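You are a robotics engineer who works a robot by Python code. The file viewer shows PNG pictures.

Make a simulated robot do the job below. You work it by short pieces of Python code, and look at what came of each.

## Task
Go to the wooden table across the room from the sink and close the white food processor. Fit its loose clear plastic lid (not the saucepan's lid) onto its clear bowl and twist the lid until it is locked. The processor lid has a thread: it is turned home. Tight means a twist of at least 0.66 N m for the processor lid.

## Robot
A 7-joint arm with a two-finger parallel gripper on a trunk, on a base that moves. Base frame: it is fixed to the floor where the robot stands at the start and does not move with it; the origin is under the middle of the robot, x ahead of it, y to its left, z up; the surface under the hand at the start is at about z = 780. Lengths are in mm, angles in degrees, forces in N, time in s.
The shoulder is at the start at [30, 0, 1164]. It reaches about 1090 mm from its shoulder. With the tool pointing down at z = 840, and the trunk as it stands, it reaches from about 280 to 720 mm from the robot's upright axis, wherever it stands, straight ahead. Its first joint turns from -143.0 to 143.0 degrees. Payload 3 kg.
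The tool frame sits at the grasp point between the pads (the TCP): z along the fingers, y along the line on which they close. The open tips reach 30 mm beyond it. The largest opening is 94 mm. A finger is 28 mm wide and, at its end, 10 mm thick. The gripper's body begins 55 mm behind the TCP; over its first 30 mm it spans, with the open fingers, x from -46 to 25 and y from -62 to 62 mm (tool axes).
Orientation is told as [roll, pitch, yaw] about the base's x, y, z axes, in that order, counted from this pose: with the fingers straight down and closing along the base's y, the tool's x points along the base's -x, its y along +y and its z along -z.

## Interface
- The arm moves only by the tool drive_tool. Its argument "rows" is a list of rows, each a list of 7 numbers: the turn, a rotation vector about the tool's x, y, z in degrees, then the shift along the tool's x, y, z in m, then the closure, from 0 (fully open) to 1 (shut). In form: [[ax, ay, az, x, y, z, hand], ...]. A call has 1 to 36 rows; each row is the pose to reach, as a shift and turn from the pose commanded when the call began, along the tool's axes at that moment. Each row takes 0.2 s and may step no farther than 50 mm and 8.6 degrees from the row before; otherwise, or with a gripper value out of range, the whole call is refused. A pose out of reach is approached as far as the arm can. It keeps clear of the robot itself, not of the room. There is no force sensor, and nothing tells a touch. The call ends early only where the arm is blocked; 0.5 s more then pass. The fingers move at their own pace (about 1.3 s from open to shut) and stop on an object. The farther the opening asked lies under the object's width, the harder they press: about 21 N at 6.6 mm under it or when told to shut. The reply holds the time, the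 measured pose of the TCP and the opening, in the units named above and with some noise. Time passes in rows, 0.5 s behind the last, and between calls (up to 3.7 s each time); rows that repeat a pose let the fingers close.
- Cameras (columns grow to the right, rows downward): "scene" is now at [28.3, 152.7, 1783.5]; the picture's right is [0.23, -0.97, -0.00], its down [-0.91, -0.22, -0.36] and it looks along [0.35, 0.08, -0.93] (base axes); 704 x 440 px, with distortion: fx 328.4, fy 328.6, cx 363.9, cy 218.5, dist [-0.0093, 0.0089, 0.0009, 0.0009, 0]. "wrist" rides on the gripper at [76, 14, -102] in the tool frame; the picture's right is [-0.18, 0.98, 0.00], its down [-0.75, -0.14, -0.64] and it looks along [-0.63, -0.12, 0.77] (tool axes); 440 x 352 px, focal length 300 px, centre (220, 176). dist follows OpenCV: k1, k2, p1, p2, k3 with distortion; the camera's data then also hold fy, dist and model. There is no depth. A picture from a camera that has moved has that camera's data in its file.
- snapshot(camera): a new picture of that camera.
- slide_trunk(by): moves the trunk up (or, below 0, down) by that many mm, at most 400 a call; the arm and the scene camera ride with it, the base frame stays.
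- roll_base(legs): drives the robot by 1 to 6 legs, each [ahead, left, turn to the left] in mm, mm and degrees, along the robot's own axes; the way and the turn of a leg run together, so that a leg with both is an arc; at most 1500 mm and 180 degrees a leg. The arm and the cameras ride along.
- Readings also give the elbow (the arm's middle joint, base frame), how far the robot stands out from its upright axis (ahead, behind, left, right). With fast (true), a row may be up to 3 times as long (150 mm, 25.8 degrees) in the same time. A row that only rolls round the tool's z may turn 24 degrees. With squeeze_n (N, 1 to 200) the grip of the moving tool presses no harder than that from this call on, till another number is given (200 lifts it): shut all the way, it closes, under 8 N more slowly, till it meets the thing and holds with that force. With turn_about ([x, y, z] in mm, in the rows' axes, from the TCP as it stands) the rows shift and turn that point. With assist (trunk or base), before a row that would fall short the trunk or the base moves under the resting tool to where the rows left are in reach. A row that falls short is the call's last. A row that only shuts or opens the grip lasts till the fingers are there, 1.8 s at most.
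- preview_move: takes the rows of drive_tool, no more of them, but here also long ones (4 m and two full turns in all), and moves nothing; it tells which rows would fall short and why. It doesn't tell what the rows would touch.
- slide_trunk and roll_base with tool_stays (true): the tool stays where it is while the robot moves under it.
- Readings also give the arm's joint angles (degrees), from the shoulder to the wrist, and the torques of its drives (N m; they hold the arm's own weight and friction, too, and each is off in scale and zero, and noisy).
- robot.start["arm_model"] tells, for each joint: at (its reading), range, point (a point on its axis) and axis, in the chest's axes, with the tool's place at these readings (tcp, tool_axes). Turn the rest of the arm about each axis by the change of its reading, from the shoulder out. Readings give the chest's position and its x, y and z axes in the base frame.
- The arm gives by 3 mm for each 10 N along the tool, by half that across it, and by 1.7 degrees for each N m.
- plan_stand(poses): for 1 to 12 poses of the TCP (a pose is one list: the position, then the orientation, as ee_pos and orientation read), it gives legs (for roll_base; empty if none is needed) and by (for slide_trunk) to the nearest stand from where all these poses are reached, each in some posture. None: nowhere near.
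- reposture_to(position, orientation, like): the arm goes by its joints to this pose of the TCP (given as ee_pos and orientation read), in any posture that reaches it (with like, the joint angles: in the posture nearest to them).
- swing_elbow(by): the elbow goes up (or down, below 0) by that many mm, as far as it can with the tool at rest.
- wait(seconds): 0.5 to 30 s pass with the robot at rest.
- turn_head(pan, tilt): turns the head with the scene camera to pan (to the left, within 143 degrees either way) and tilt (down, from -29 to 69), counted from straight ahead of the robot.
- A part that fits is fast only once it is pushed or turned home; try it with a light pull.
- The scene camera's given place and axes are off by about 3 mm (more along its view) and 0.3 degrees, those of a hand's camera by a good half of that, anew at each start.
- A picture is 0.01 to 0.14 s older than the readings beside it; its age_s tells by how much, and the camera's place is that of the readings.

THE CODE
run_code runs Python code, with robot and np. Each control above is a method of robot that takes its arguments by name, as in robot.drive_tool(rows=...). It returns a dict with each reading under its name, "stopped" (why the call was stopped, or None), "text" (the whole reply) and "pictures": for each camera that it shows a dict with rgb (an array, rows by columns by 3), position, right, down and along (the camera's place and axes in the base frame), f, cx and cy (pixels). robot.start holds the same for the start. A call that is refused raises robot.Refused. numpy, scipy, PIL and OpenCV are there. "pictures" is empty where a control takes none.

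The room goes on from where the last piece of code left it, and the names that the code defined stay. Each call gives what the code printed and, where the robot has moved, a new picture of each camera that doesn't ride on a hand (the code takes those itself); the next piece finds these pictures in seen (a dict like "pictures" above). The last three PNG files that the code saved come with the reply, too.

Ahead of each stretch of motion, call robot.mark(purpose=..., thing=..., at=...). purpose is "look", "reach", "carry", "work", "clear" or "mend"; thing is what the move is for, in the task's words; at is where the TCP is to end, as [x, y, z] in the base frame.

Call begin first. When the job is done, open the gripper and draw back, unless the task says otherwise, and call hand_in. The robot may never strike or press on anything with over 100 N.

Request:
begin()

```text
The code runs in /workdir/runs/start0.
t: 0.0
ee_pos: [508.3, -113.9, 1248.9]
orientation: [0.0, 0.1, 0.0]
opening: 94.2
joint angles: [11.6, 8.8, 2.0, 23.0, -4.0, 20.5, -11.4]
joint torques: [-0.25, -13.66, 0.08, -3.65, -0.18, -0.09, 0.18]
elbow: [327.9, -79.4, 1622.9]
trunk travel left (down, up): [-256.0, 134.0]
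robot x, y, heading: [-1.5, -2.6, 0.0]
stands out: [569.0, 265.0, 238.0, 235.0]
chest position: [1.5, -0.5, 1248.5]
chest axes: [[1.0, 0.0, -0.0022], [0.0, 1.0, 0.0001], [0.0022, -0.0001, 1.0]]
head pan, tilt: [13.4, 68.8]
at 0 s; pictures: scene
```

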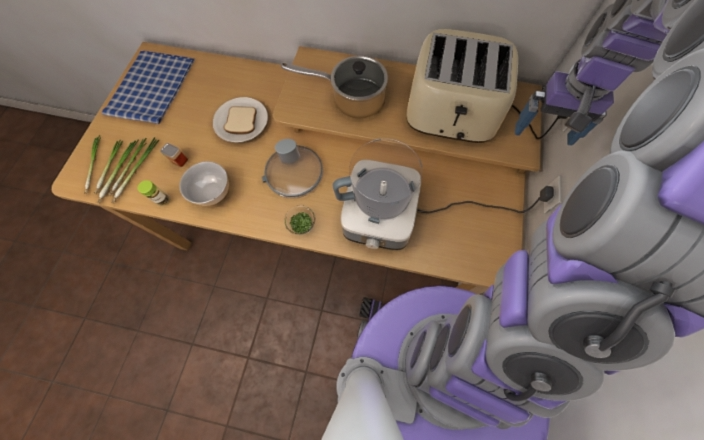

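```python
import numpy as np, cv2
from PIL import Image
print(robot.start.keys())
print(robot.start['text'])
print(robot.start['arm_model'])
p=robot.start['pictures']['scene']
print({k:v for k,v in p.items() if k!='rgb'})
def crop(p,x0,y0,x1,y1,s,name):
    im=Image.fromarray(p['rgb'][y0:y1,x0:x1]).resize(((x1-x0)*s,(y1-y0)*s),Image.BICUBIC)
    im.save(name)
crop(p,240,120,450,270,5,'a.png')
r=robot.snapshot(camera='wrist')
w=r['pictures']['wrist']
print({k:v for k,v in w.items() if k!='rgb'})
crop(w,0,0,440,352,2,'w.png')
```

```text
dict_keys(['stopped', 'text', 't', 'ee_pos', 'orientation', 'opening', 'joint angles', 'joint torques', 'elbow', 'trunk travel left (down, up)', 'robot x, y, heading', 'stands out', 'chest position', 'chest axes', 'head pan, tilt', 'pictures', 'arm_model'])
t: 0.0
ee_pos: [508.3, -113.9, 1248.9]
orientation: [0.0, 0.1, 0.0]
opening: 94.2
joint angles: [11.6, 8.8, 2.0, 23.0, -4.0, 20.5, -11.4]
joint torques: [-0.25, -13.66, 0.08, -3.65, -0.18, -0.09, 0.18]
elbow: [327.9, -79.4, 1622.9]
trunk travel left (down, up): [-256.0, 134.0]
robot x, y, heading: [-1.5, -2.6, 0.0]
stands out: [569.0, 265.0, 238.0, 235.0]
chest position: [1.5, -0.5, 1248.5]
chest axes: [[1.0, 0.0, -0.0022], [0.0, 1.0, 0.0001], [0.0022, -0.0001, 1.0]]
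head pan, tilt: [13.4, 68.8]
{'at': [11.56, 8.83, 1.97, 22.99, -4.0, 20.51, -11.4], 'range': [[-141.0, 141.0], [-24.0, 37.0], [-36.0, 36.0], [-17.0, 37.0], [-164.0, 164.0], [-39.0, 39.0], [-172.0, 172.0]], 'point': [[27.5, 0.1, -84.1], [57.5, -6.1, 133.3], [116.3, -20.5, 255.5], [323.8, -77.2, 374.9], [382.7, -89.1, 342.6], [502.9, -113.3, 198.6], [503.0, -113.3, 138.6]], 'axis': [[0.0022, -0.0001, -1.0], [0.6012, 2.9392, 0.0009], [1.7558, -0.3588, -0.888], [0.919, 3.8851, 0.2472], [0.863, -0.174, -0.4742], [0.5935, 2.9407, 0.0013], [0.003, -0.0002, -1.0]], 'slides': [False, False, False, False, False, False, False], 'tcp': [503.4, -113.3, 3.6], 'tool_axes': [[-1.0, 0.0001, -0.003], [0.0001, 1.0, -0.0002], [0.003, -0.0002, -1.0]]}
{'position': array([  28.3,  152.7, 1783.5]), 'right': array([ 2.313e-01, -9.729e-01, -6.000e-04]), 'down': array([-0.9075, -0.2155, -0.3604]), 'along': array([ 0.3505,  0.0839, -0.9328]), 'f': 328.4, 'cx': 363.9, 'cy': 218.5, 'fy': 328.6, 'dist': array([-0.0093,  0.0089,  0.0009,  0.0009,  0.    ]), 'model': 'radial', 'age_s': 0.054}
{'position': array([ 431.3,  -98.4, 1351.8]), 'right': array([ 1.850e-01,  9.827e-01, -5.000e-04]), 'down': array([ 0.755 , -0.1419,  0.6403]), 'along': array([ 0.6291, -0.1188, -0.7682]), 'f': 299.9, 'cx': 220.0, 'cy': 176.0, 'age_s': 0.047}
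at 0 s; pictures: a.png, w.png
```

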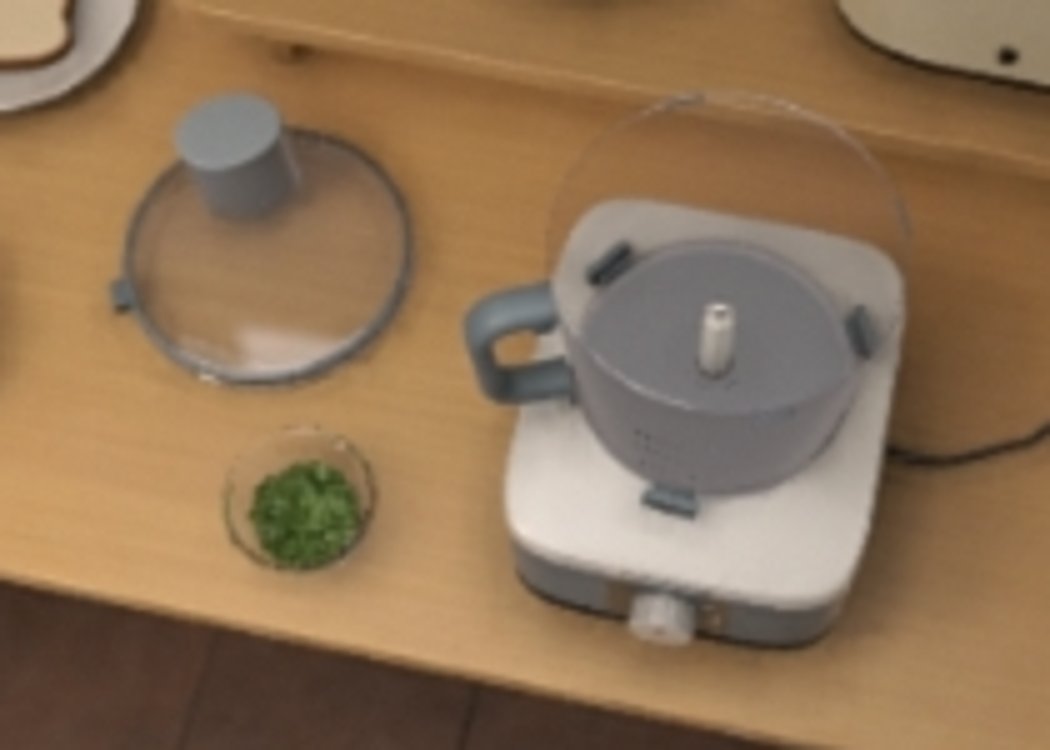

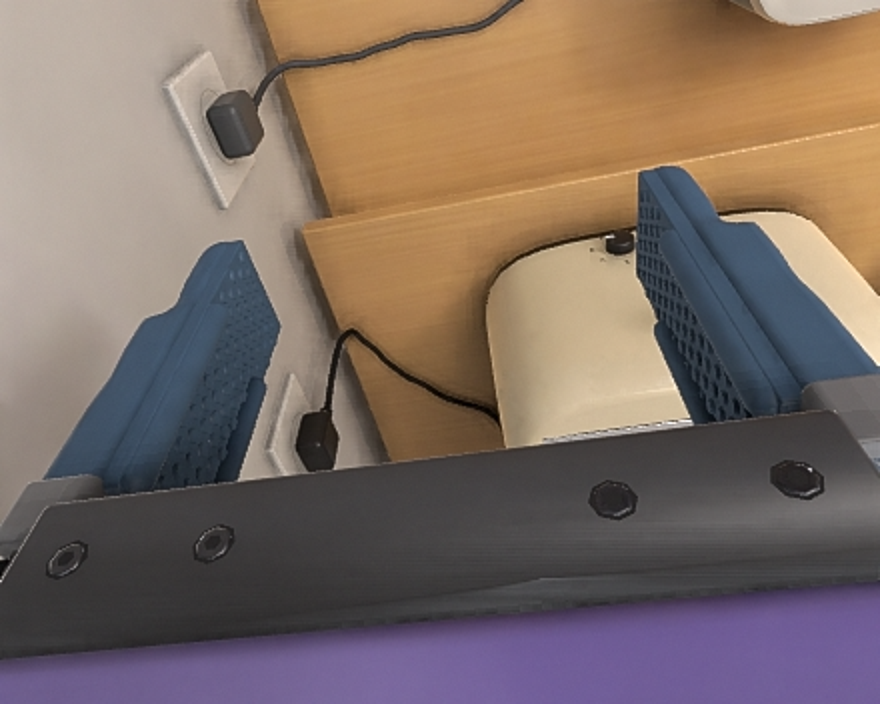

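```python
def ray(p,u,v):
    K=np.array([[p['f'],0,p['cx']],[0,p.get('fy',p['f']),p['cy']],[0,0,1.]])
    d=p.get('dist',np.zeros(5))
    xy=cv2.undistortPoints(np.array([[[u,v]]],float),K,np.array(d,float))[0,0]
    r=xy[0]*np.array(p['right'])+xy[1]*np.array(p['down'])+np.array(p['along'])
    return np.array(p['position']),r/np.linalg.norm(r)
def atz(p,u,v,z):
    o,r=ray(p,u,v); return o+r*(z-o[2])/r[2]
def proj(p,P):
    P=np.atleast_2d(np.array(P,float))-np.array(p['position'])
    R=np.array([p['right'],p['down'],p['along']])
    Q=P@R.T
    K=np.array([[p['f'],0,p['cx']],[0,p.get('fy',p['f']),p['cy']],[0,0,1.]])
    d=np.array(p.get('dist',np.zeros(5)),float)
    return cv2.projectPoints(Q.reshape(-1,1,3),np.zeros(3),np.zeros(3),K,d)[0].reshape(-1,2)
def tri(rs):
    A=np.zeros((3,3));b=np.zeros(3)
    for o,r in rs:
        M=np.eye(3)-np.outer(r,r);A+=M;b+=M@o
    P=np.linalg.solve(A,b)
    return P,[np.linalg.norm(np.cross(P-o,r)) for o,r in rs]
S0=p; W0=w
for n,(u,v) in dict(lidc=(293,171),lidL=(265,171),lidR=(322,171),tube=(286,146),bowlc=(386,170),tabFL=(55,192),tabFR=(490,285),tabBR=(525,172),tabBL=(143,42),shelfR=(541,170),shelfL=(274,120)).items():
    print(n,[np.round(atz(p,u,v,z)) for z in (740,780,860,1000)])
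# stereo with wrist: shelf corner, plug, toaster knob
for n,a,b in [('shelf corner',(541,170),(303/2,230/2)),('knob',(461,135),(620/2,243/2)),('plug',(547,193),(235/2,122/2)),('tab/shelf',(525,172),(330/2,215/2))]:
    print(n,tri([ray(S0,*a),ray(W0,*b)]))
# average several stills for less noise
ims=[robot.snapshot(camera='scene')['pictures']['scene']['rgb'].astype(float) for i in range(8)]
S0a=dict(S0); S0a['rgb']=np.mean(ims,0).astype(np.uint8)
crop(S0a,250,125,340,210,10,'a.png')
crop(S0a,325,125,435,260,8,'b.png')
crop(S0a,0,0,704,440,2,'c.png')
```

```text
lidc [array([540., 538., 740.]), array([521., 524., 780.]), array([481., 494., 860.]), array([ 413.,  442., 1000.])]
lidL [array([517., 637., 740.]), array([498., 619., 780.]), array([461., 581., 860.]), array([ 395.,  516., 1000.])]
lidR [array([564., 436., 740.]), array([544., 425., 780.]), array([503., 404., 860.]), array([ 431.,  366., 1000.])]
tube [array([635., 597., 740.]), array([612., 580., 780.]), array([565., 546., 860.]), array([ 484.,  486., 1000.])]
bowlc [array([622., 212., 740.]), array([599., 210., 780.]), array([553., 205., 860.]), array([ 474.,  197., 1000.])]
tabFL [array([ 267., 1332.,  740.]), array([ 258., 1287.,  780.]), array([ 239., 1196.,  860.]), array([ 207., 1038., 1000.])]
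tabFR [array([ 294., -193.,  740.]), array([ 283., -180.,  780.]), array([ 263., -153.,  860.]), array([ 227., -107., 1000.])]
tabBR [array([ 730., -277.,  740.]), array([ 703., -260.,  780.]), array([ 649., -228.,  860.]), array([ 555., -170., 1000.])]
tabBL [array([ 996., 1366.,  740.]), array([ 959., 1320.,  780.]), array([ 885., 1227.,  860.]), array([ 755., 1064., 1000.])]
shelfR [array([ 751., -333.,  740.]), array([ 724., -314.,  780.]), array([ 668., -277.,  860.]), array([ 571., -212., 1000.])]
shelfL [array([737., 679., 740.]), array([710., 659., 780.]), array([655., 619., 860.]), array([ 560.,  548., 1000.])]
shelf corner (array([ 661.98218869, -269.26679217,  870.91159548]), [np.float64(2.846436672070805), np.float64(2.846436672070508)])
knob (array([ 6.97510302e+02, -2.27735570e-01,  9.19269623e+02]), [np.float64(1.264690401804798), np.float64(1.264690401804879)])
plug (array([ 545.69417184, -263.47999043,  932.55266678]), [np.float64(0.46380320230230304), np.float64(0.46380320230212946)])
tab/shelf (array([ 689.77145221, -256.92490342,  796.71902374]), [np.float64(3.804383292206375), np.float64(3.8043832922064675)])
at 0 s; pictures: a.png, b.png, c.png
```

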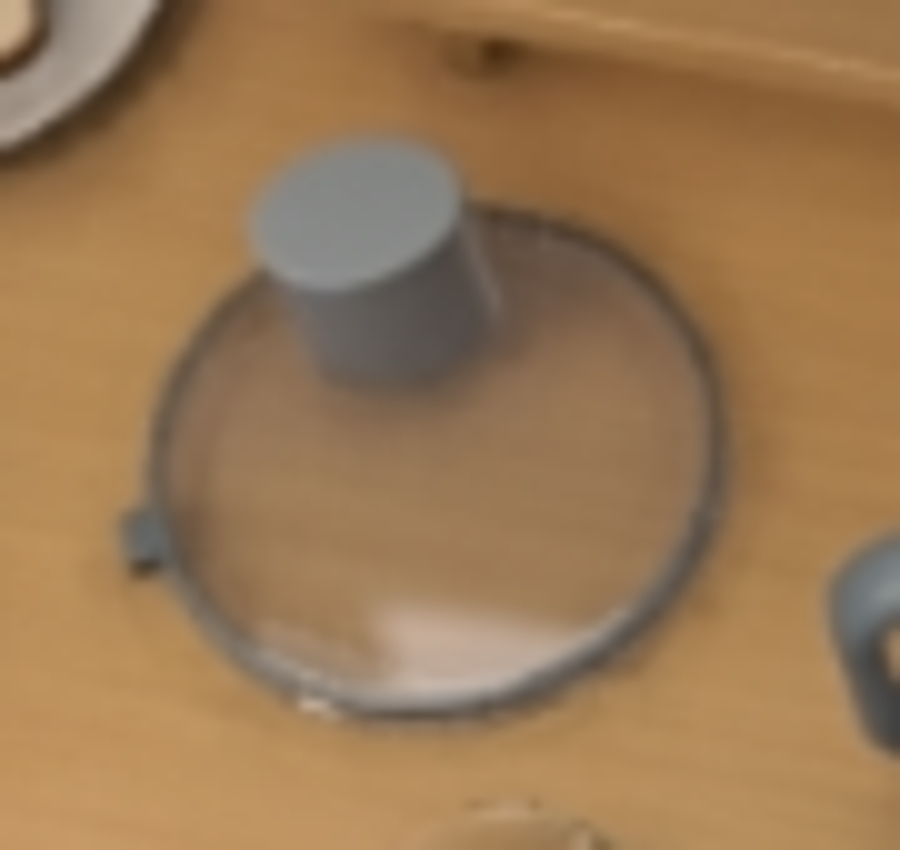

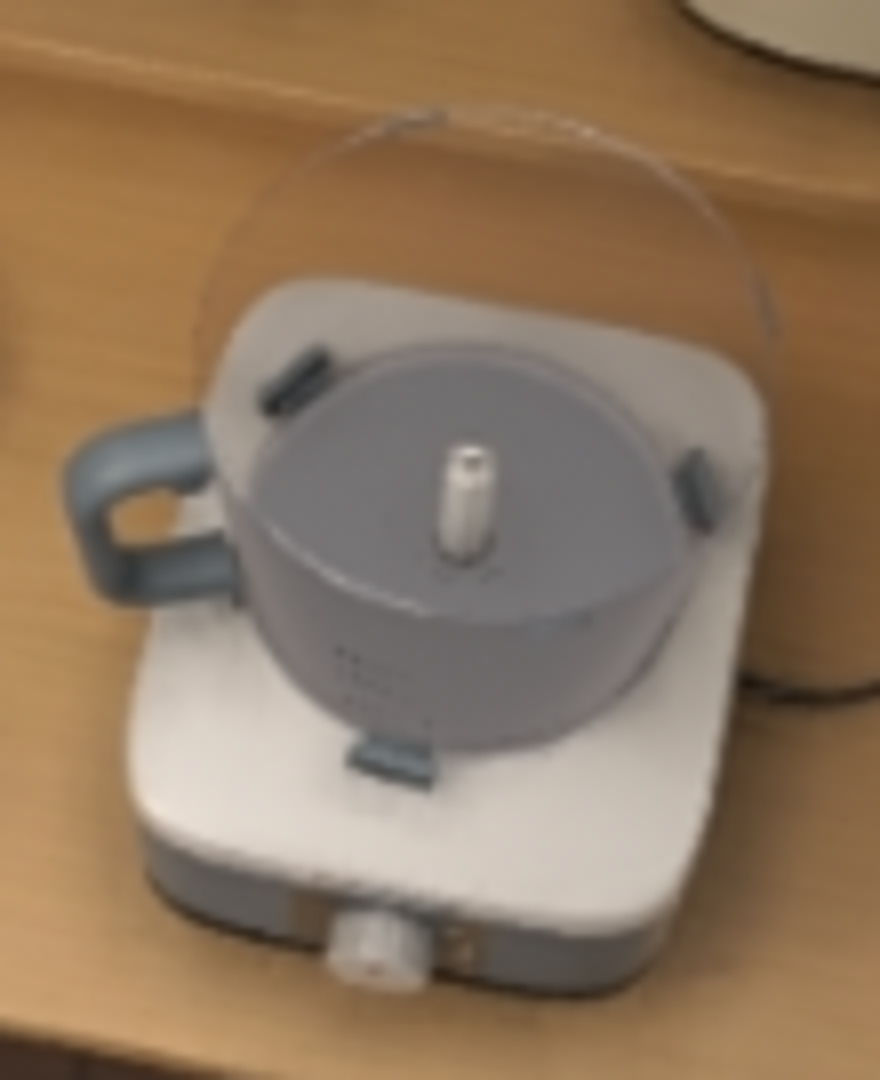

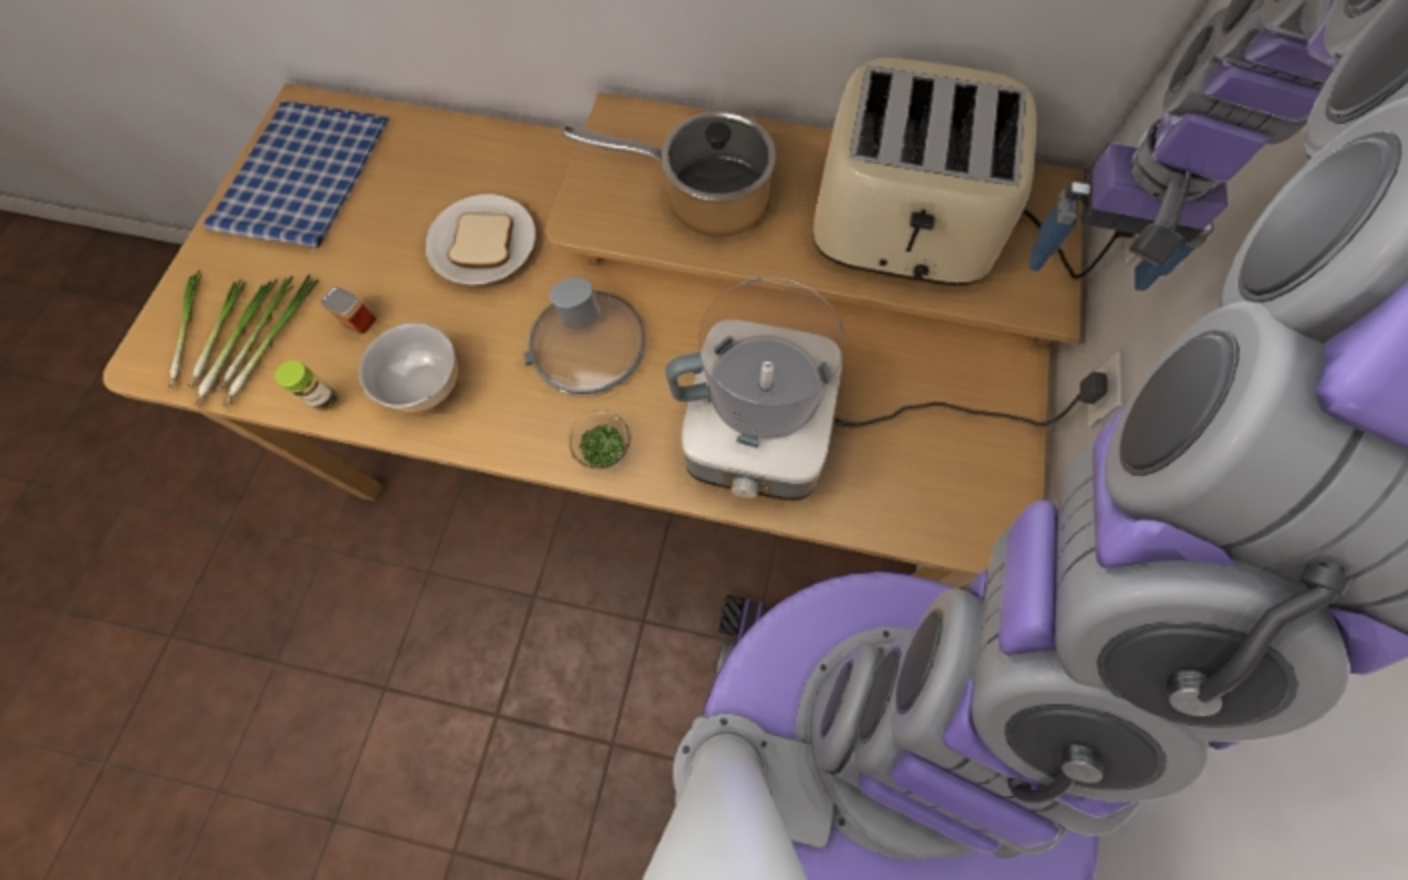

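```python
for n,(u,v,z) in dict(legL=(187,248,0),wheel=(370,302,60),wheel2=(360,318,60),edge1=(100,205,780),edge2=(200,229,780),edge3=(300,250,780),edge4=(400,269,780),edge5=(480,284,780),legR=(460,288,600),baseFL=(344,236,780),baseFR=(405,248,780)).items():
    print(n,np.round(atz(S0,u,v,z)))
poses=[[565,546,850,0,0,0],[565,546,1100,0,0,0],[520,210,1080,0,0,0],[470,150,1080,0,0,-90],[420,200,1080,0,0,180],[470,250,1080,0,0,90]]
r=robot.plan_stand(poses=poses); print(r['text'])
```

```text
legL [ 295. 1244.    0.]
wheel [237. 171.  60.]
wheel2 [149. 203.  60.]
edge1 [ 249. 1114.  780.]
edge2 [247. 752. 780.]
edge3 [255. 415. 780.]
edge4 [268.  96. 780.]
edge5 [ 279. -150.  780.]
legR [ 294. -136.  600.]
baseFL [332. 291. 780.]
baseFR [338.  93. 780.]
legs: [[75.0, 75.0, 0.0]]
by: 0.0
at 0 s; pictures: scene
```

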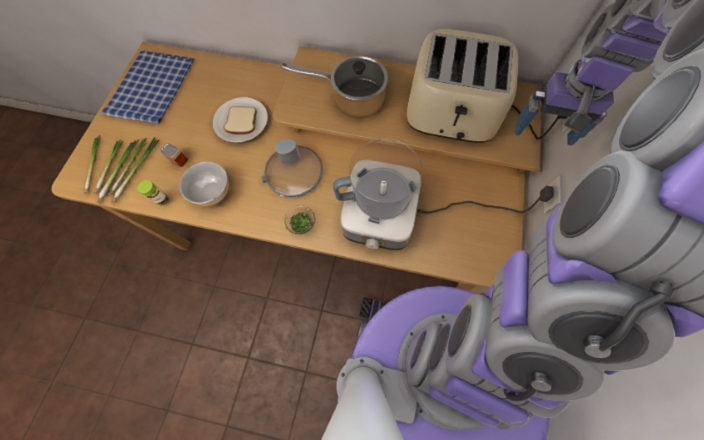

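```python
pts=[(353,356),(360,337),(375,315),(395,298),(420,288),(445,286),(470,291)]
for z in (900,1000,1050,1100,1150):
    P=np.array([atz(S0,u,v,z) for u,v in pts]); print(z,np.round(np.hypot(P[:,0],P[:,1])),np.round(P[:,0].max()))
crop(S0a,320,260,520,440,5,'a.png')
```

```text
900 [174. 174. 178. 190. 206. 224. 242.] 225.0
1000 [172. 171. 174. 180. 190. 200. 212.] 202.0
1050 [170. 170. 172. 176. 182. 190. 197.] 191.0
1100 [169. 169. 170. 172. 175. 179. 184.] 180.0
1150 [168. 168. 168. 169. 169. 170. 170.] 169.0
at 0 s; pictures: a.png
```

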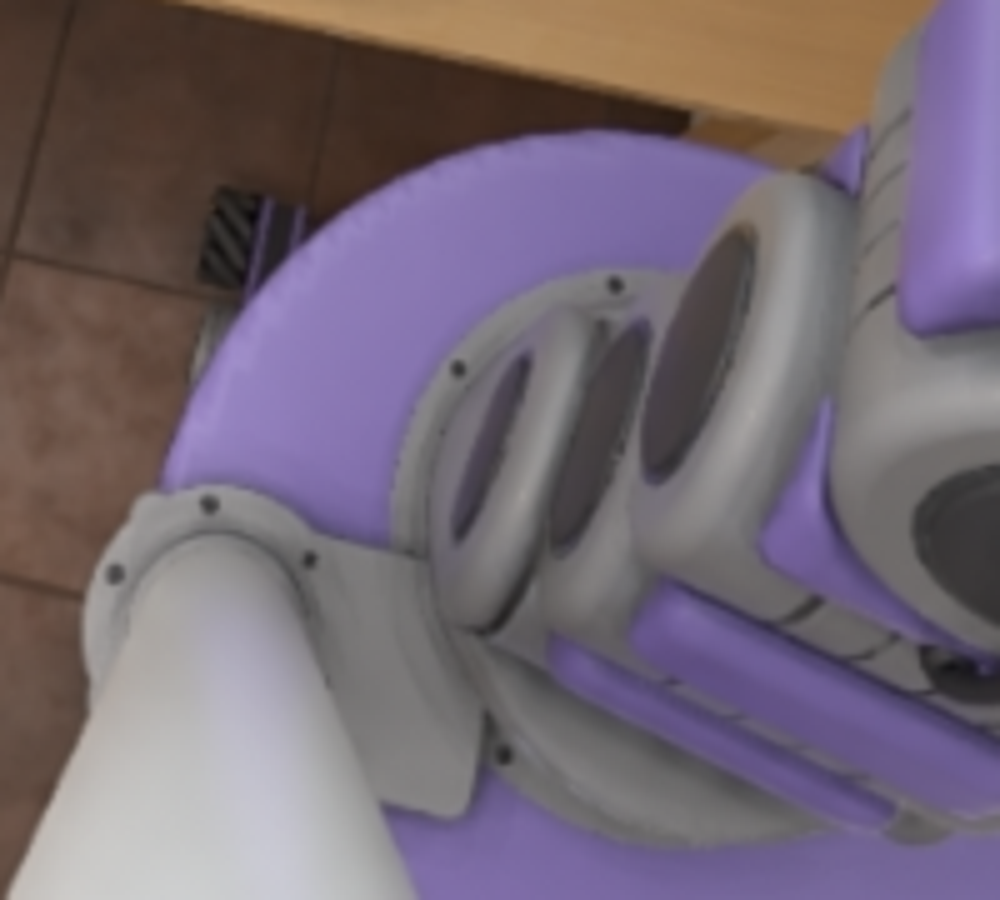

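```python
from scipy.spatial.transform import Rotation as Rot, Slerp
R0=np.diag([-1.,1,-1])
def Rof(o): return Rot.from_euler('xyz',o,degrees=True).as_matrix()@R0
def oof(R): return Rot.from_matrix(R@R0.T).as_euler('xyz',degrees=True)
def show(r):
    for k in ['stopped','t','ee_pos','orientation','opening','joint angles','joint torques','robot x, y, heading','chest position']:
        if k in r: print(k,r[k])
def mkrows(P0,Ra,poses):
    rows=[]
    for P,R,h in poses:
        rv=Rot.from_matrix(Ra.T@R).as_rotvec(degrees=True)
        rows.append([*map(float,rv),*map(float,Ra.T@(np.array(P)-P0)/1000),float(h)])
    return rows
def ease(n):
    t=np.arange(1,n+1)/n
    return 0.5*t+0.5*(3*t**2-2*t**3)
def line(P0,Ra,P1,Rb,h0,h1=None,step=40,astep=8,n=None):
    if h1 is None: h1=h0
    P0=np.array(P0,float);P1=np.array(P1,float)
    rv=Rot.from_matrix(Ra.T@Rb).as_rotvec()
    if n is None: n=max(1,int(np.ceil(1.25*max(np.linalg.norm(P1-P0)/step,np.degrees(np.linalg.norm(rv))/astep))))
    return [(P0+(P1-P0)*s,Ra@Rot.from_rotvec(rv*s).as_matrix(),h0+(h1-h0)*s) for s in ease(n)]
def snap(cam,n=6):
    rs=[robot.snapshot(camera=cam)['pictures'][cam] for i in range(n)]
    q=dict(rs[-1]); q['rgb']=np.mean([x['rgb'].astype(float) for x in rs],0).round().astype(np.uint8)
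    for k in ('position','right','down','along'): q[k]=np.mean([x[k] for x in rs],0)
    return q
P0=np.array(robot.start['ee_pos']);Ra=Rof(robot.start['orientation'])
P1=[490,90,1240]
rows=mkrows(P0,Ra,line(P0,Ra,P1,Rof([0,0,90]),0,step=45,astep=8.4))
print(len(rows)); print(robot.preview_move(rows=rows)['text'])
robot.mark(purpose='reach',thing='clear plastic lid of the food processor',at=P1)
r=robot.drive_tool(rows=rows); show(r)
W1=snap('wrist'); crop(W1,0,0,440,352,3,'w.png')
```

```text
14
every row is in reach
stopped None
t 4.0
ee_pos [489.1, 90.1, 1241.3]
orientation [0.1, 0.0, 90.1]
opening 94.2
joint angles [-18.3, 7.6, 8.8, 24.7, -19.0, 19.7, -68.6]
joint torques [-0.32, -12.53, -1.63, -3.94, -0.18, -0.33, 0.14]
robot x, y, heading [-1.5, -2.6, 0.0]
chest position [2.0, -0.0, 1247.4]
at 4 s; pictures: scene, w.png
```

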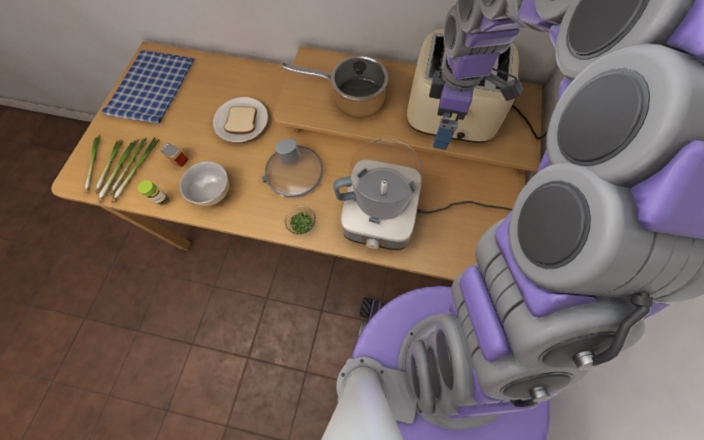

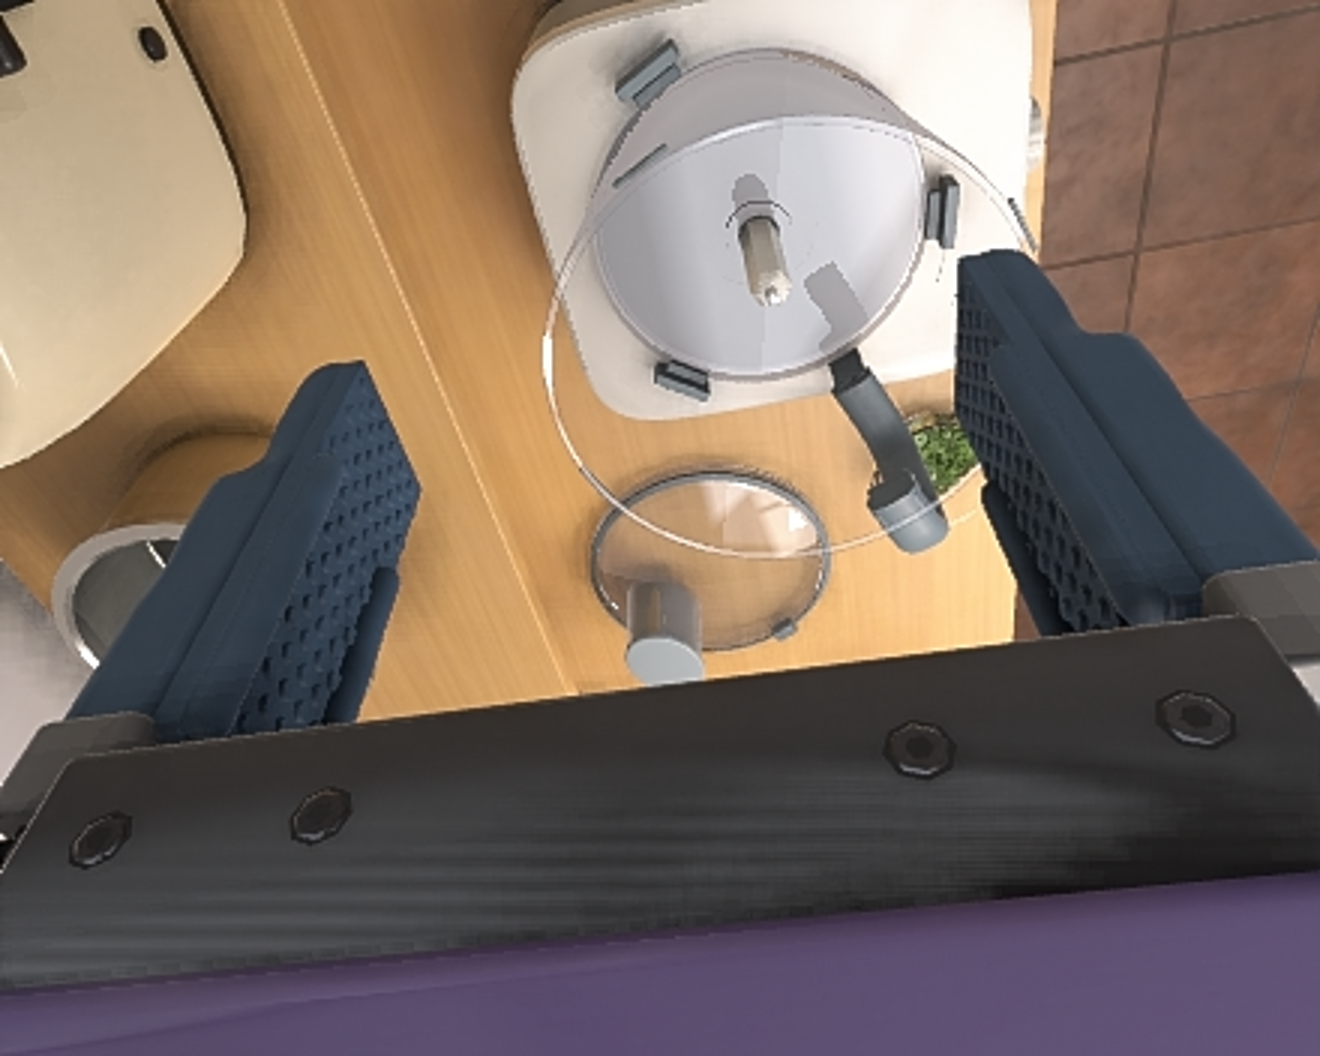

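```python
crop(W1,170,20,360,200,7,'a.png')
crop(W1,185,145,290,235,10,'b.png')
S1=snap('scene',10)
crop(S1,335,130,435,230,11,'c.png')
```

```text
at 4 s; pictures: a.png, b.png, c.png
```

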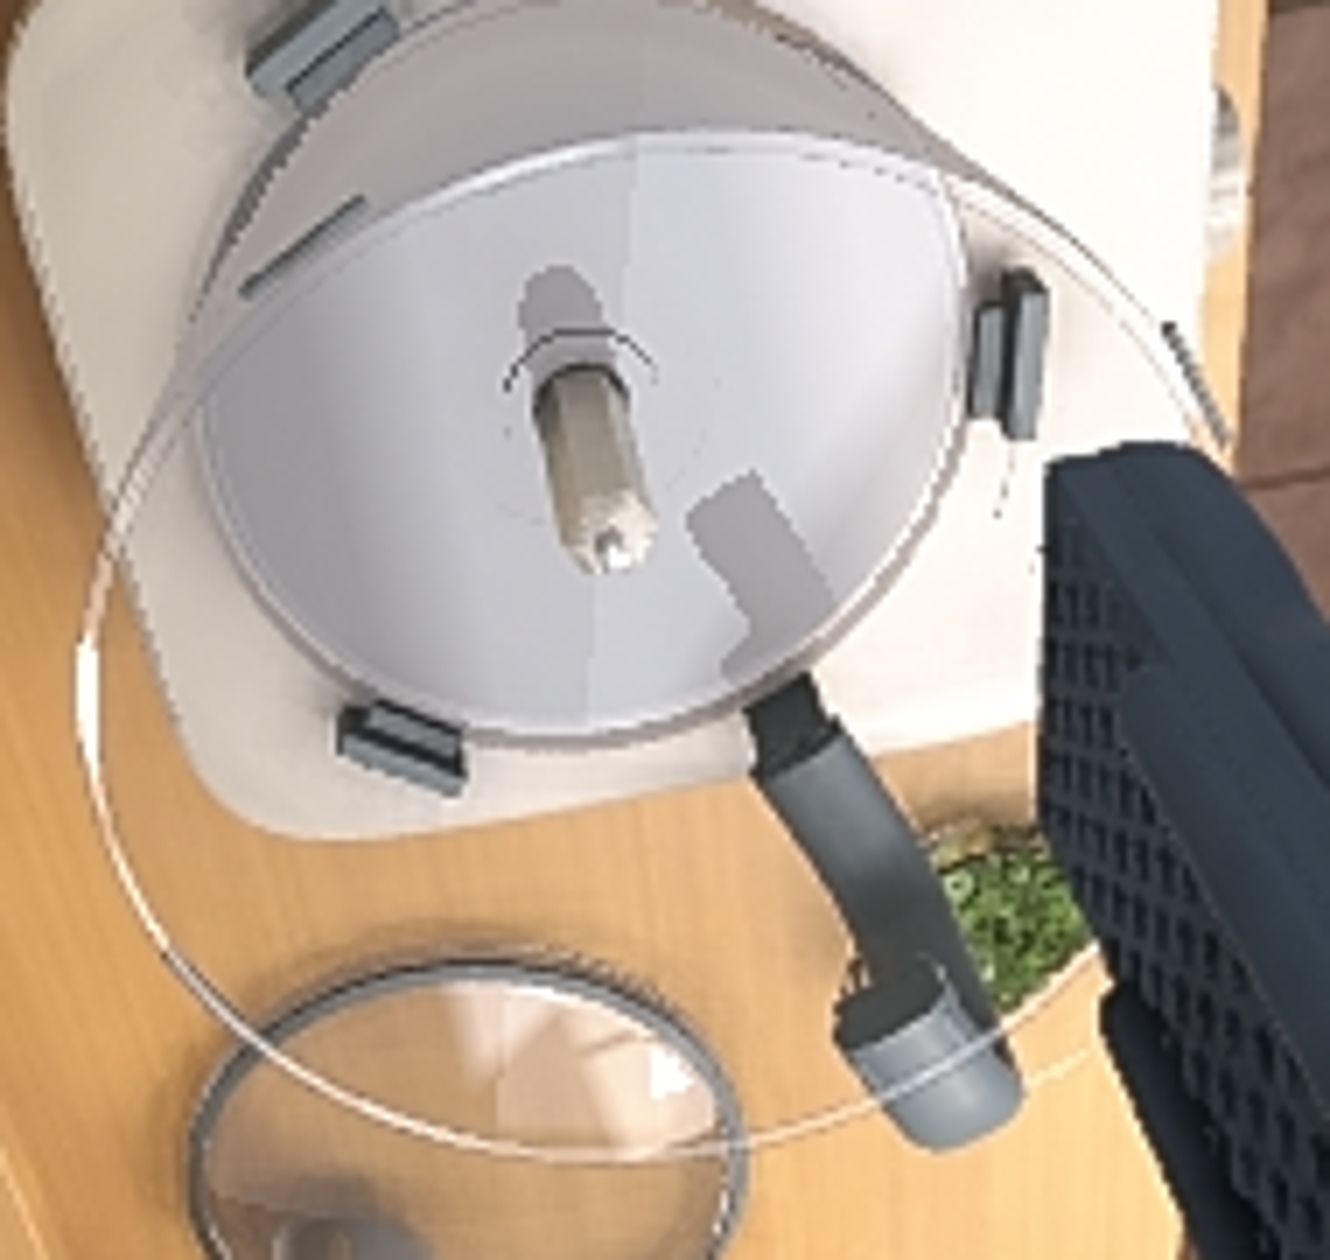

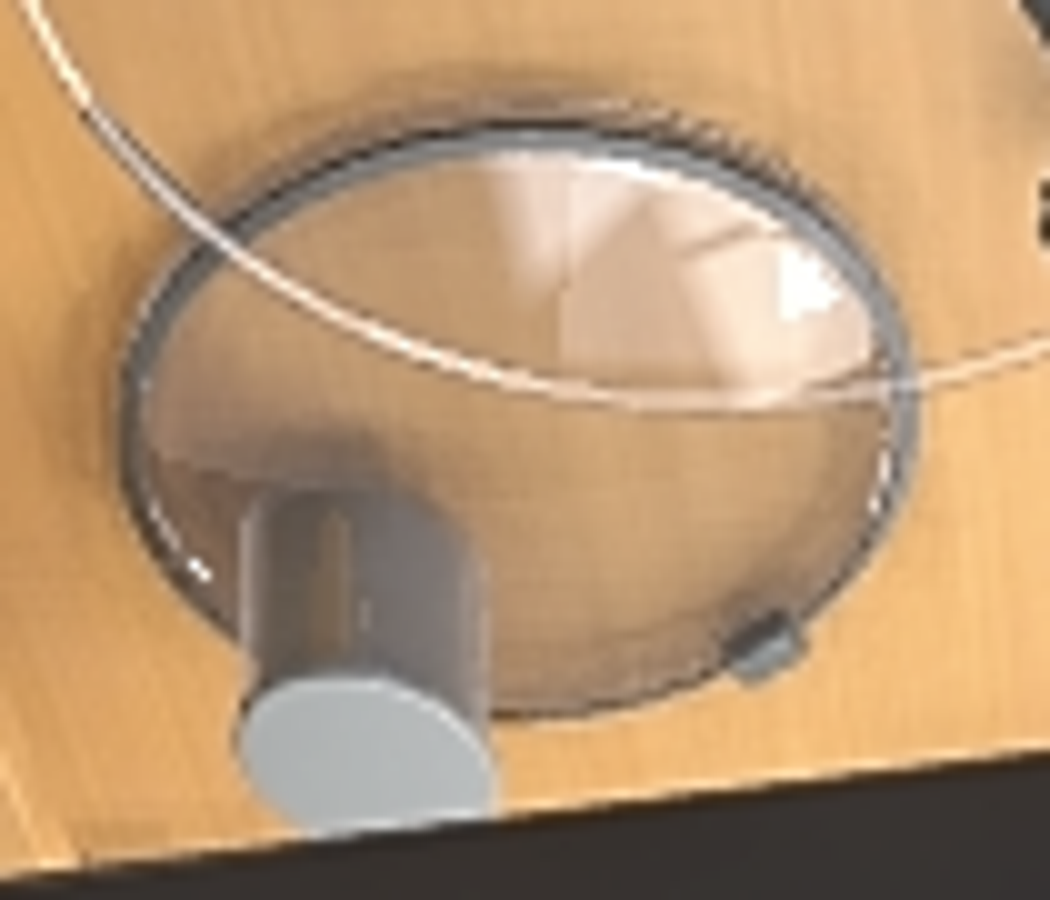

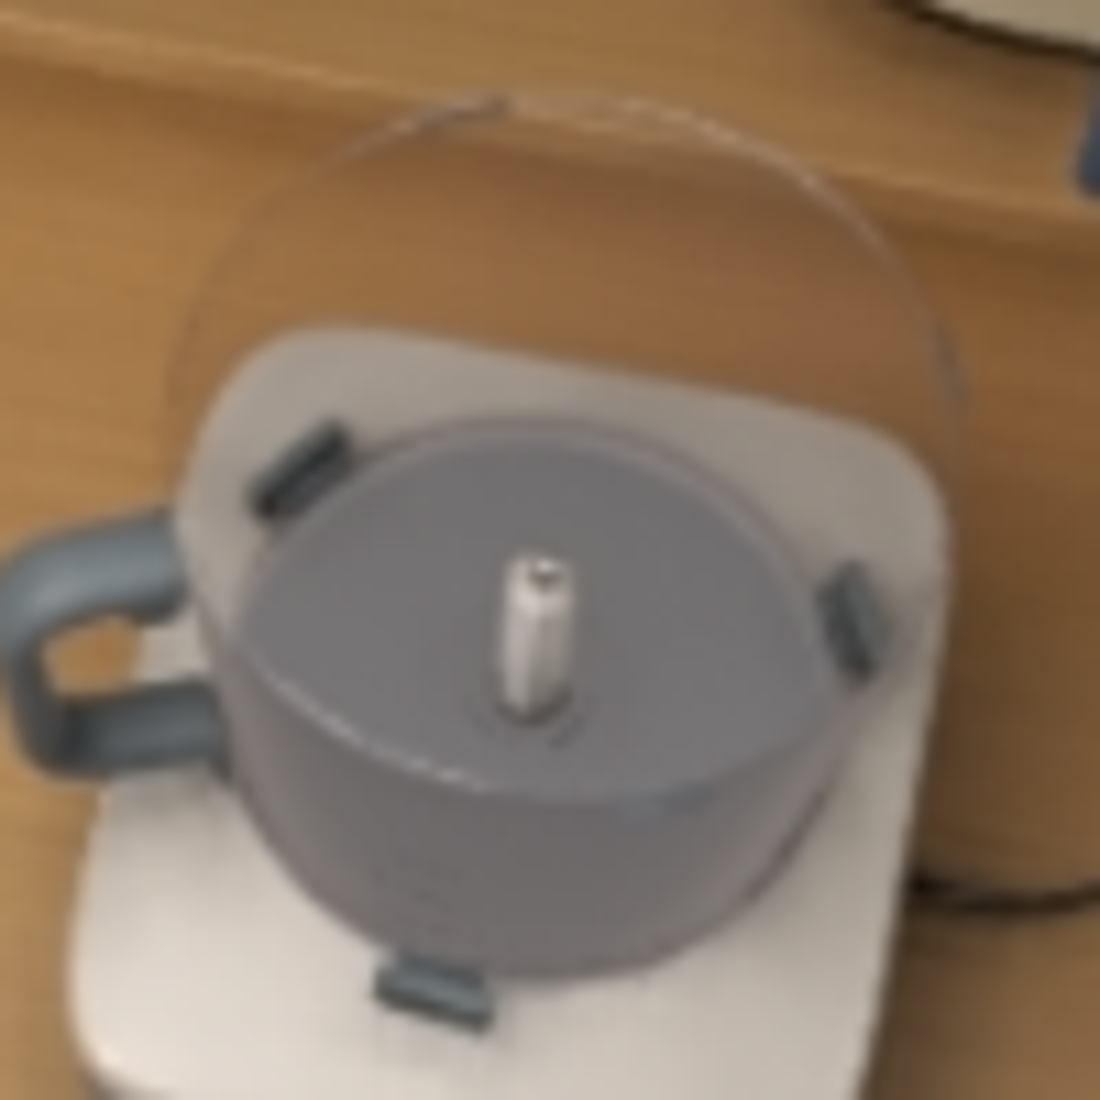

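```python
from scipy.optimize import least_squares
def cp(pts,x0,y0,s): return [(x0+X/s,y0+Y/s) for X,Y in pts]
def fitcirc(views,x0,fixz=None):
    def res(x):
        z=x[2] if fixz is None else fixz
        o=[]
        for p,pts,wt in views:
            for u,v in pts:
                P=atz(p,u,v,z); o.append(wt*(np.hypot(P[0]-x[0],P[1]-x[1])-x[3]))
        return np.array(o)
    s=least_squares(res,x0); return np.round(s.x,1),np.round(np.sqrt(np.mean(s.fun**2)),2)
rimW1=cp([(88,690),(97,800),(135,905),(200,992),(280,1062),(380,1117),(480,1147),(600,1160),(740,1144),(900,1092),(1000,1032),(1080,962),(100,590),(125,510),(170,425),(240,335),(330,255),(420,205),(520,165),(620,145),(720,140),(830,150),(940,183),(1030,232),(1110,305),(1180,395)],170,20,7)
rimS1=cp([(172,390),(200,300),(260,215),(340,160),(420,122),(620,102),(700,118),(800,175),(880,245),(945,350),(290,692),(370,748),(460,779),(560,795),(760,765)],335,130,11)
print('rim',fitcirc([(W1,rimW1,1),(S1,rimS1,1)],[470,197,1010,90]))
print('spindle',tri([ray(W1,*cp([(610,548)],170,20,7)[0]),ray(S1,*cp([(543,572)],335,130,11)[0])]))
for n,a,b in [('lugA',(400,745),(302,472)),('lugB',(1020,355),(432,990)),('lugC',(320,35),(850,620))]:
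    print(n,tri([ray(W1,*cp([a],170,20,7)[0]),ray(S1,*cp([b],335,130,11)[0])]))
ringW1=cp([(130,430),(160,320),(240,228),(370,158),(520,135),(680,160),(800,225),(880,315),(905,420),(885,530),(830,605),(680,690),(560,714),(160,540),(220,620)],185,145,10)
ringS0=cp([(158,480),(180,375),(240,285),(500,213),(590,238),(680,320),(717,430),(700,545),(630,635),(530,690),(410,712),(300,690),(215,620)],250,125,10)
print('ring',fitcirc([(W1,ringW1,1),(S0a,ringS0,1)],[520,524,790,95]))
print('tube top',tri([ray(W1,*cp([(367,760)],185,145,10)[0]),ray(S0a,*cp([(356,215)],250,125,10)[0])]))
print('tab',tri([ray(W1,*cp([(768,655)],185,145,10)[0]),ray(S0a,*cp([(143,530)],250,125,10)[0])]))
print('handle',tri([ray(W1,*cp([(930,1100)],170,20,7)[0]),ray(S1,*cp([(60,570)],335,130,11)[0])]))
```

```text
rim (array([ 456.1,  199. , 1038.1,   93.6]), np.float64(2.33))
spindle (array([456.37339163, 198.84925465, 965.87603133]), [np.float64(2.349957109111384), np.float64(2.349957109111489)])
lugA (array([508.42433746, 274.51738608, 896.34642489]), [np.float64(2.961280295773693), np.float64(2.9612802957735878)])
lugB (array([363.30612565, 204.28462609, 899.88377031]), [np.float64(1.404510203829229), np.float64(1.4045102038292558)])
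lugC (array([498.43429832, 116.85070029, 893.19938026]), [np.float64(1.3335920223911355), np.float64(1.3335920223910802)])
ring (array([522.3, 520.4, 791.5,  97.7]), np.float64(3.42))
tube top (array([566.85522673, 548.29278136, 860.84245144]), [np.float64(3.814107499217485), np.float64(3.814107499217575)])
tab (array([469.82292367, 609.36574727, 788.43440523]), [np.float64(2.098115735531298), np.float64(2.098115735531483)])
handle (array([ 406.21661775,  309.07020086, 1013.03549071]), [np.float64(2.8239608594122885), np.float64(2.8239608594125114)])
at 4 s; pictures: none, as the robot has not moved
```

```python
robot.mark(purpose='reach',thing='clear plastic lid of the food processor',at=[489,390,1241])
r=robot.roll_base(legs=[[0,300,0]]); show(r)
W2=snap('wrist'); crop(W2,0,0,440,352,3,'w.png')
S2=snap('scene',10); crop(S2,340,130,560,300,5,'s.png')
```

```text
stopped None
t 6.6
ee_pos [489.5, 389.3, 1239.9]
orientation [0.2, 0.1, 90.1]
opening 94.2
joint angles [-18.4, 7.6, 8.8, 24.7, -19.0, 19.7, -68.6]
joint torques [0.14, -13.07, -1.9, -3.55, -0.24, -0.2, 0.16]
robot x, y, heading [2.1, 297.8, 0.0]
chest position [2.5, 301.0, 1248.8]
at 7 s; pictures: scene, w.png, s.png
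```

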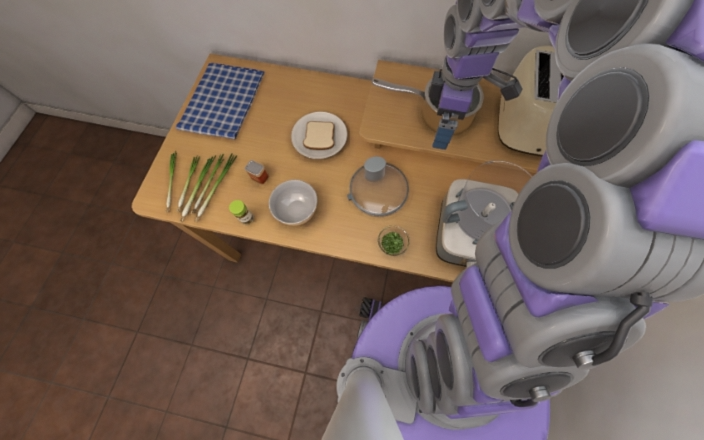

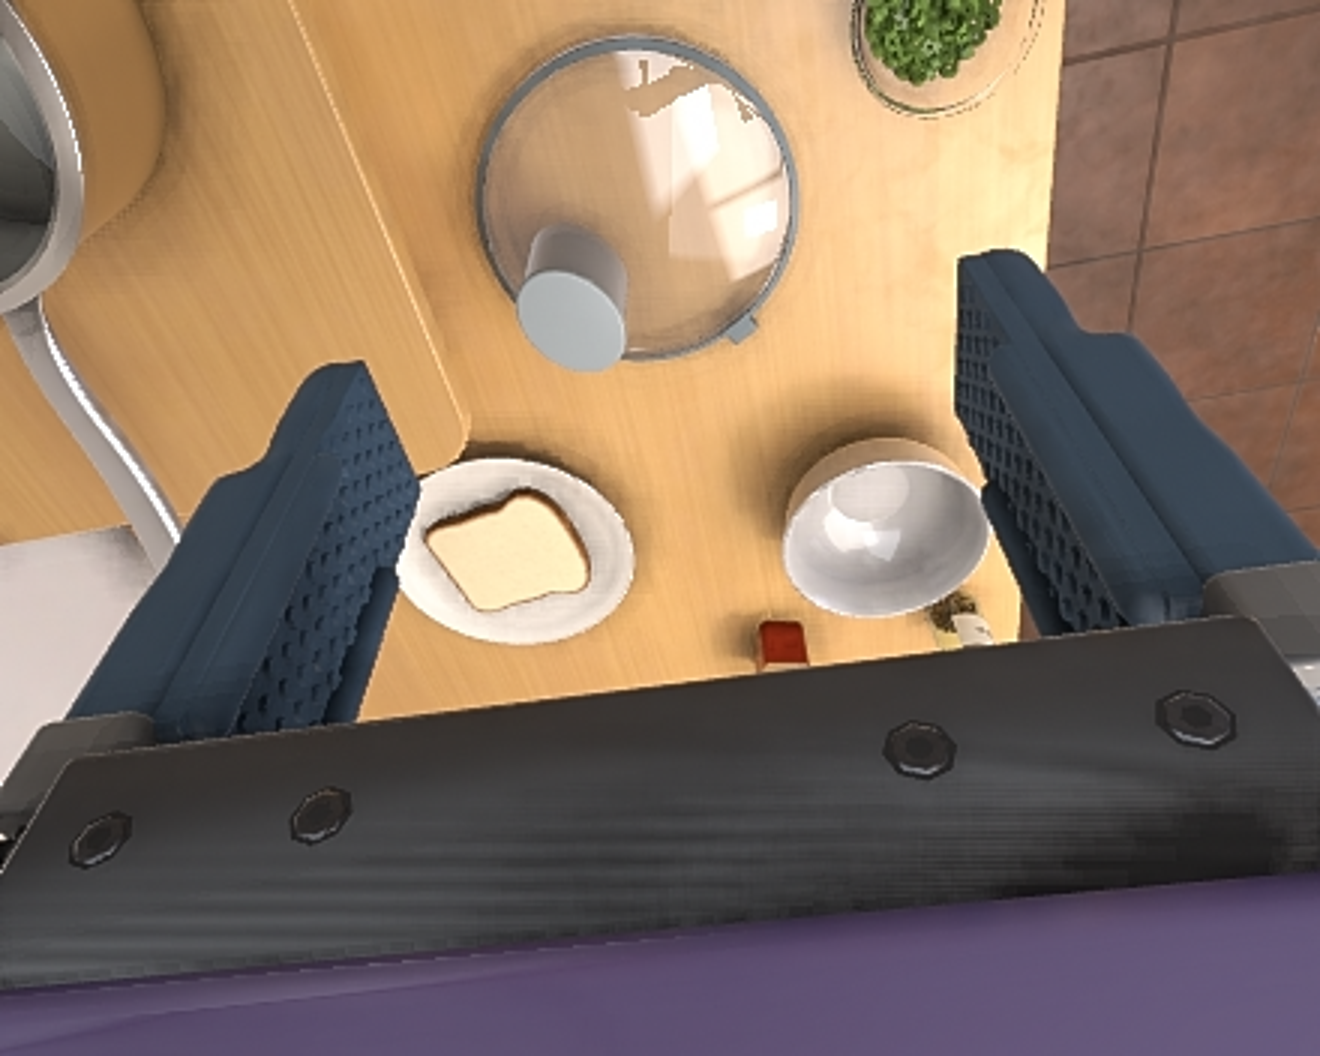

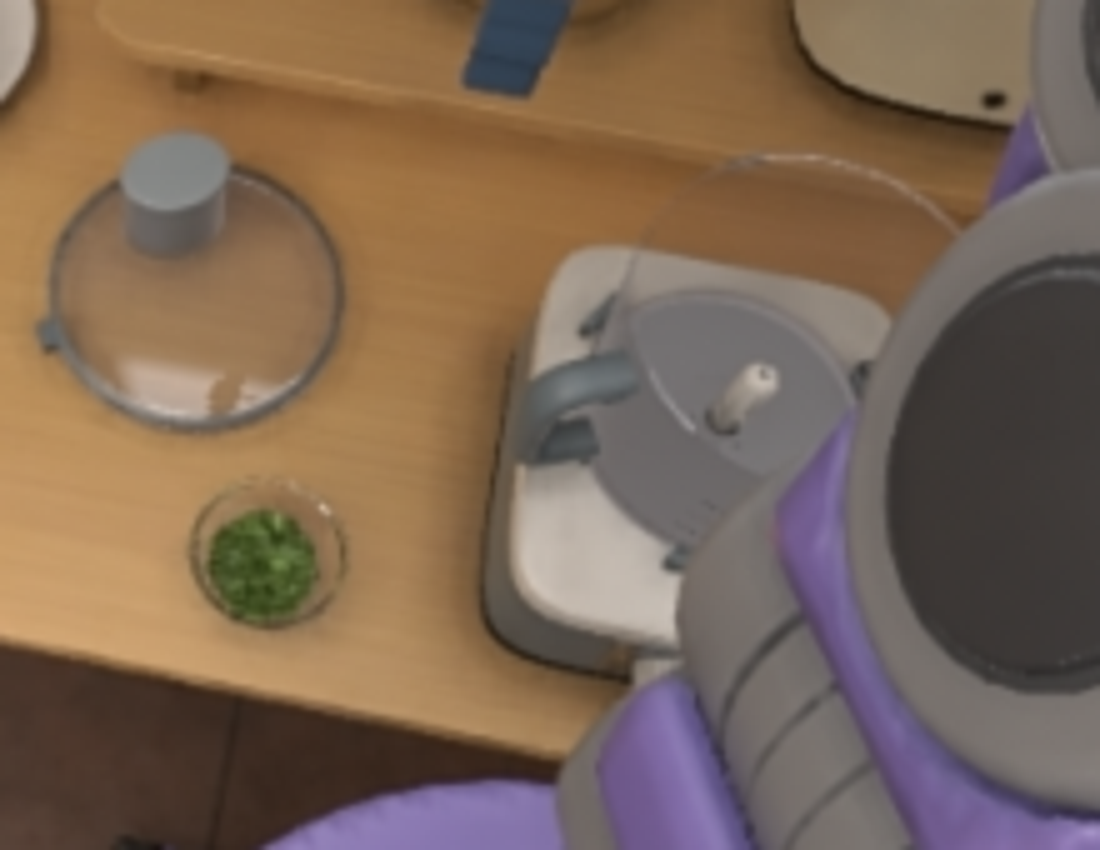

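```python
crop(W2,150,0,280,130,9,'a.png')
crop(S2,340,145,420,225,12,'b.png')
```

```text
at 7 s; pictures: a.png, b.png
```

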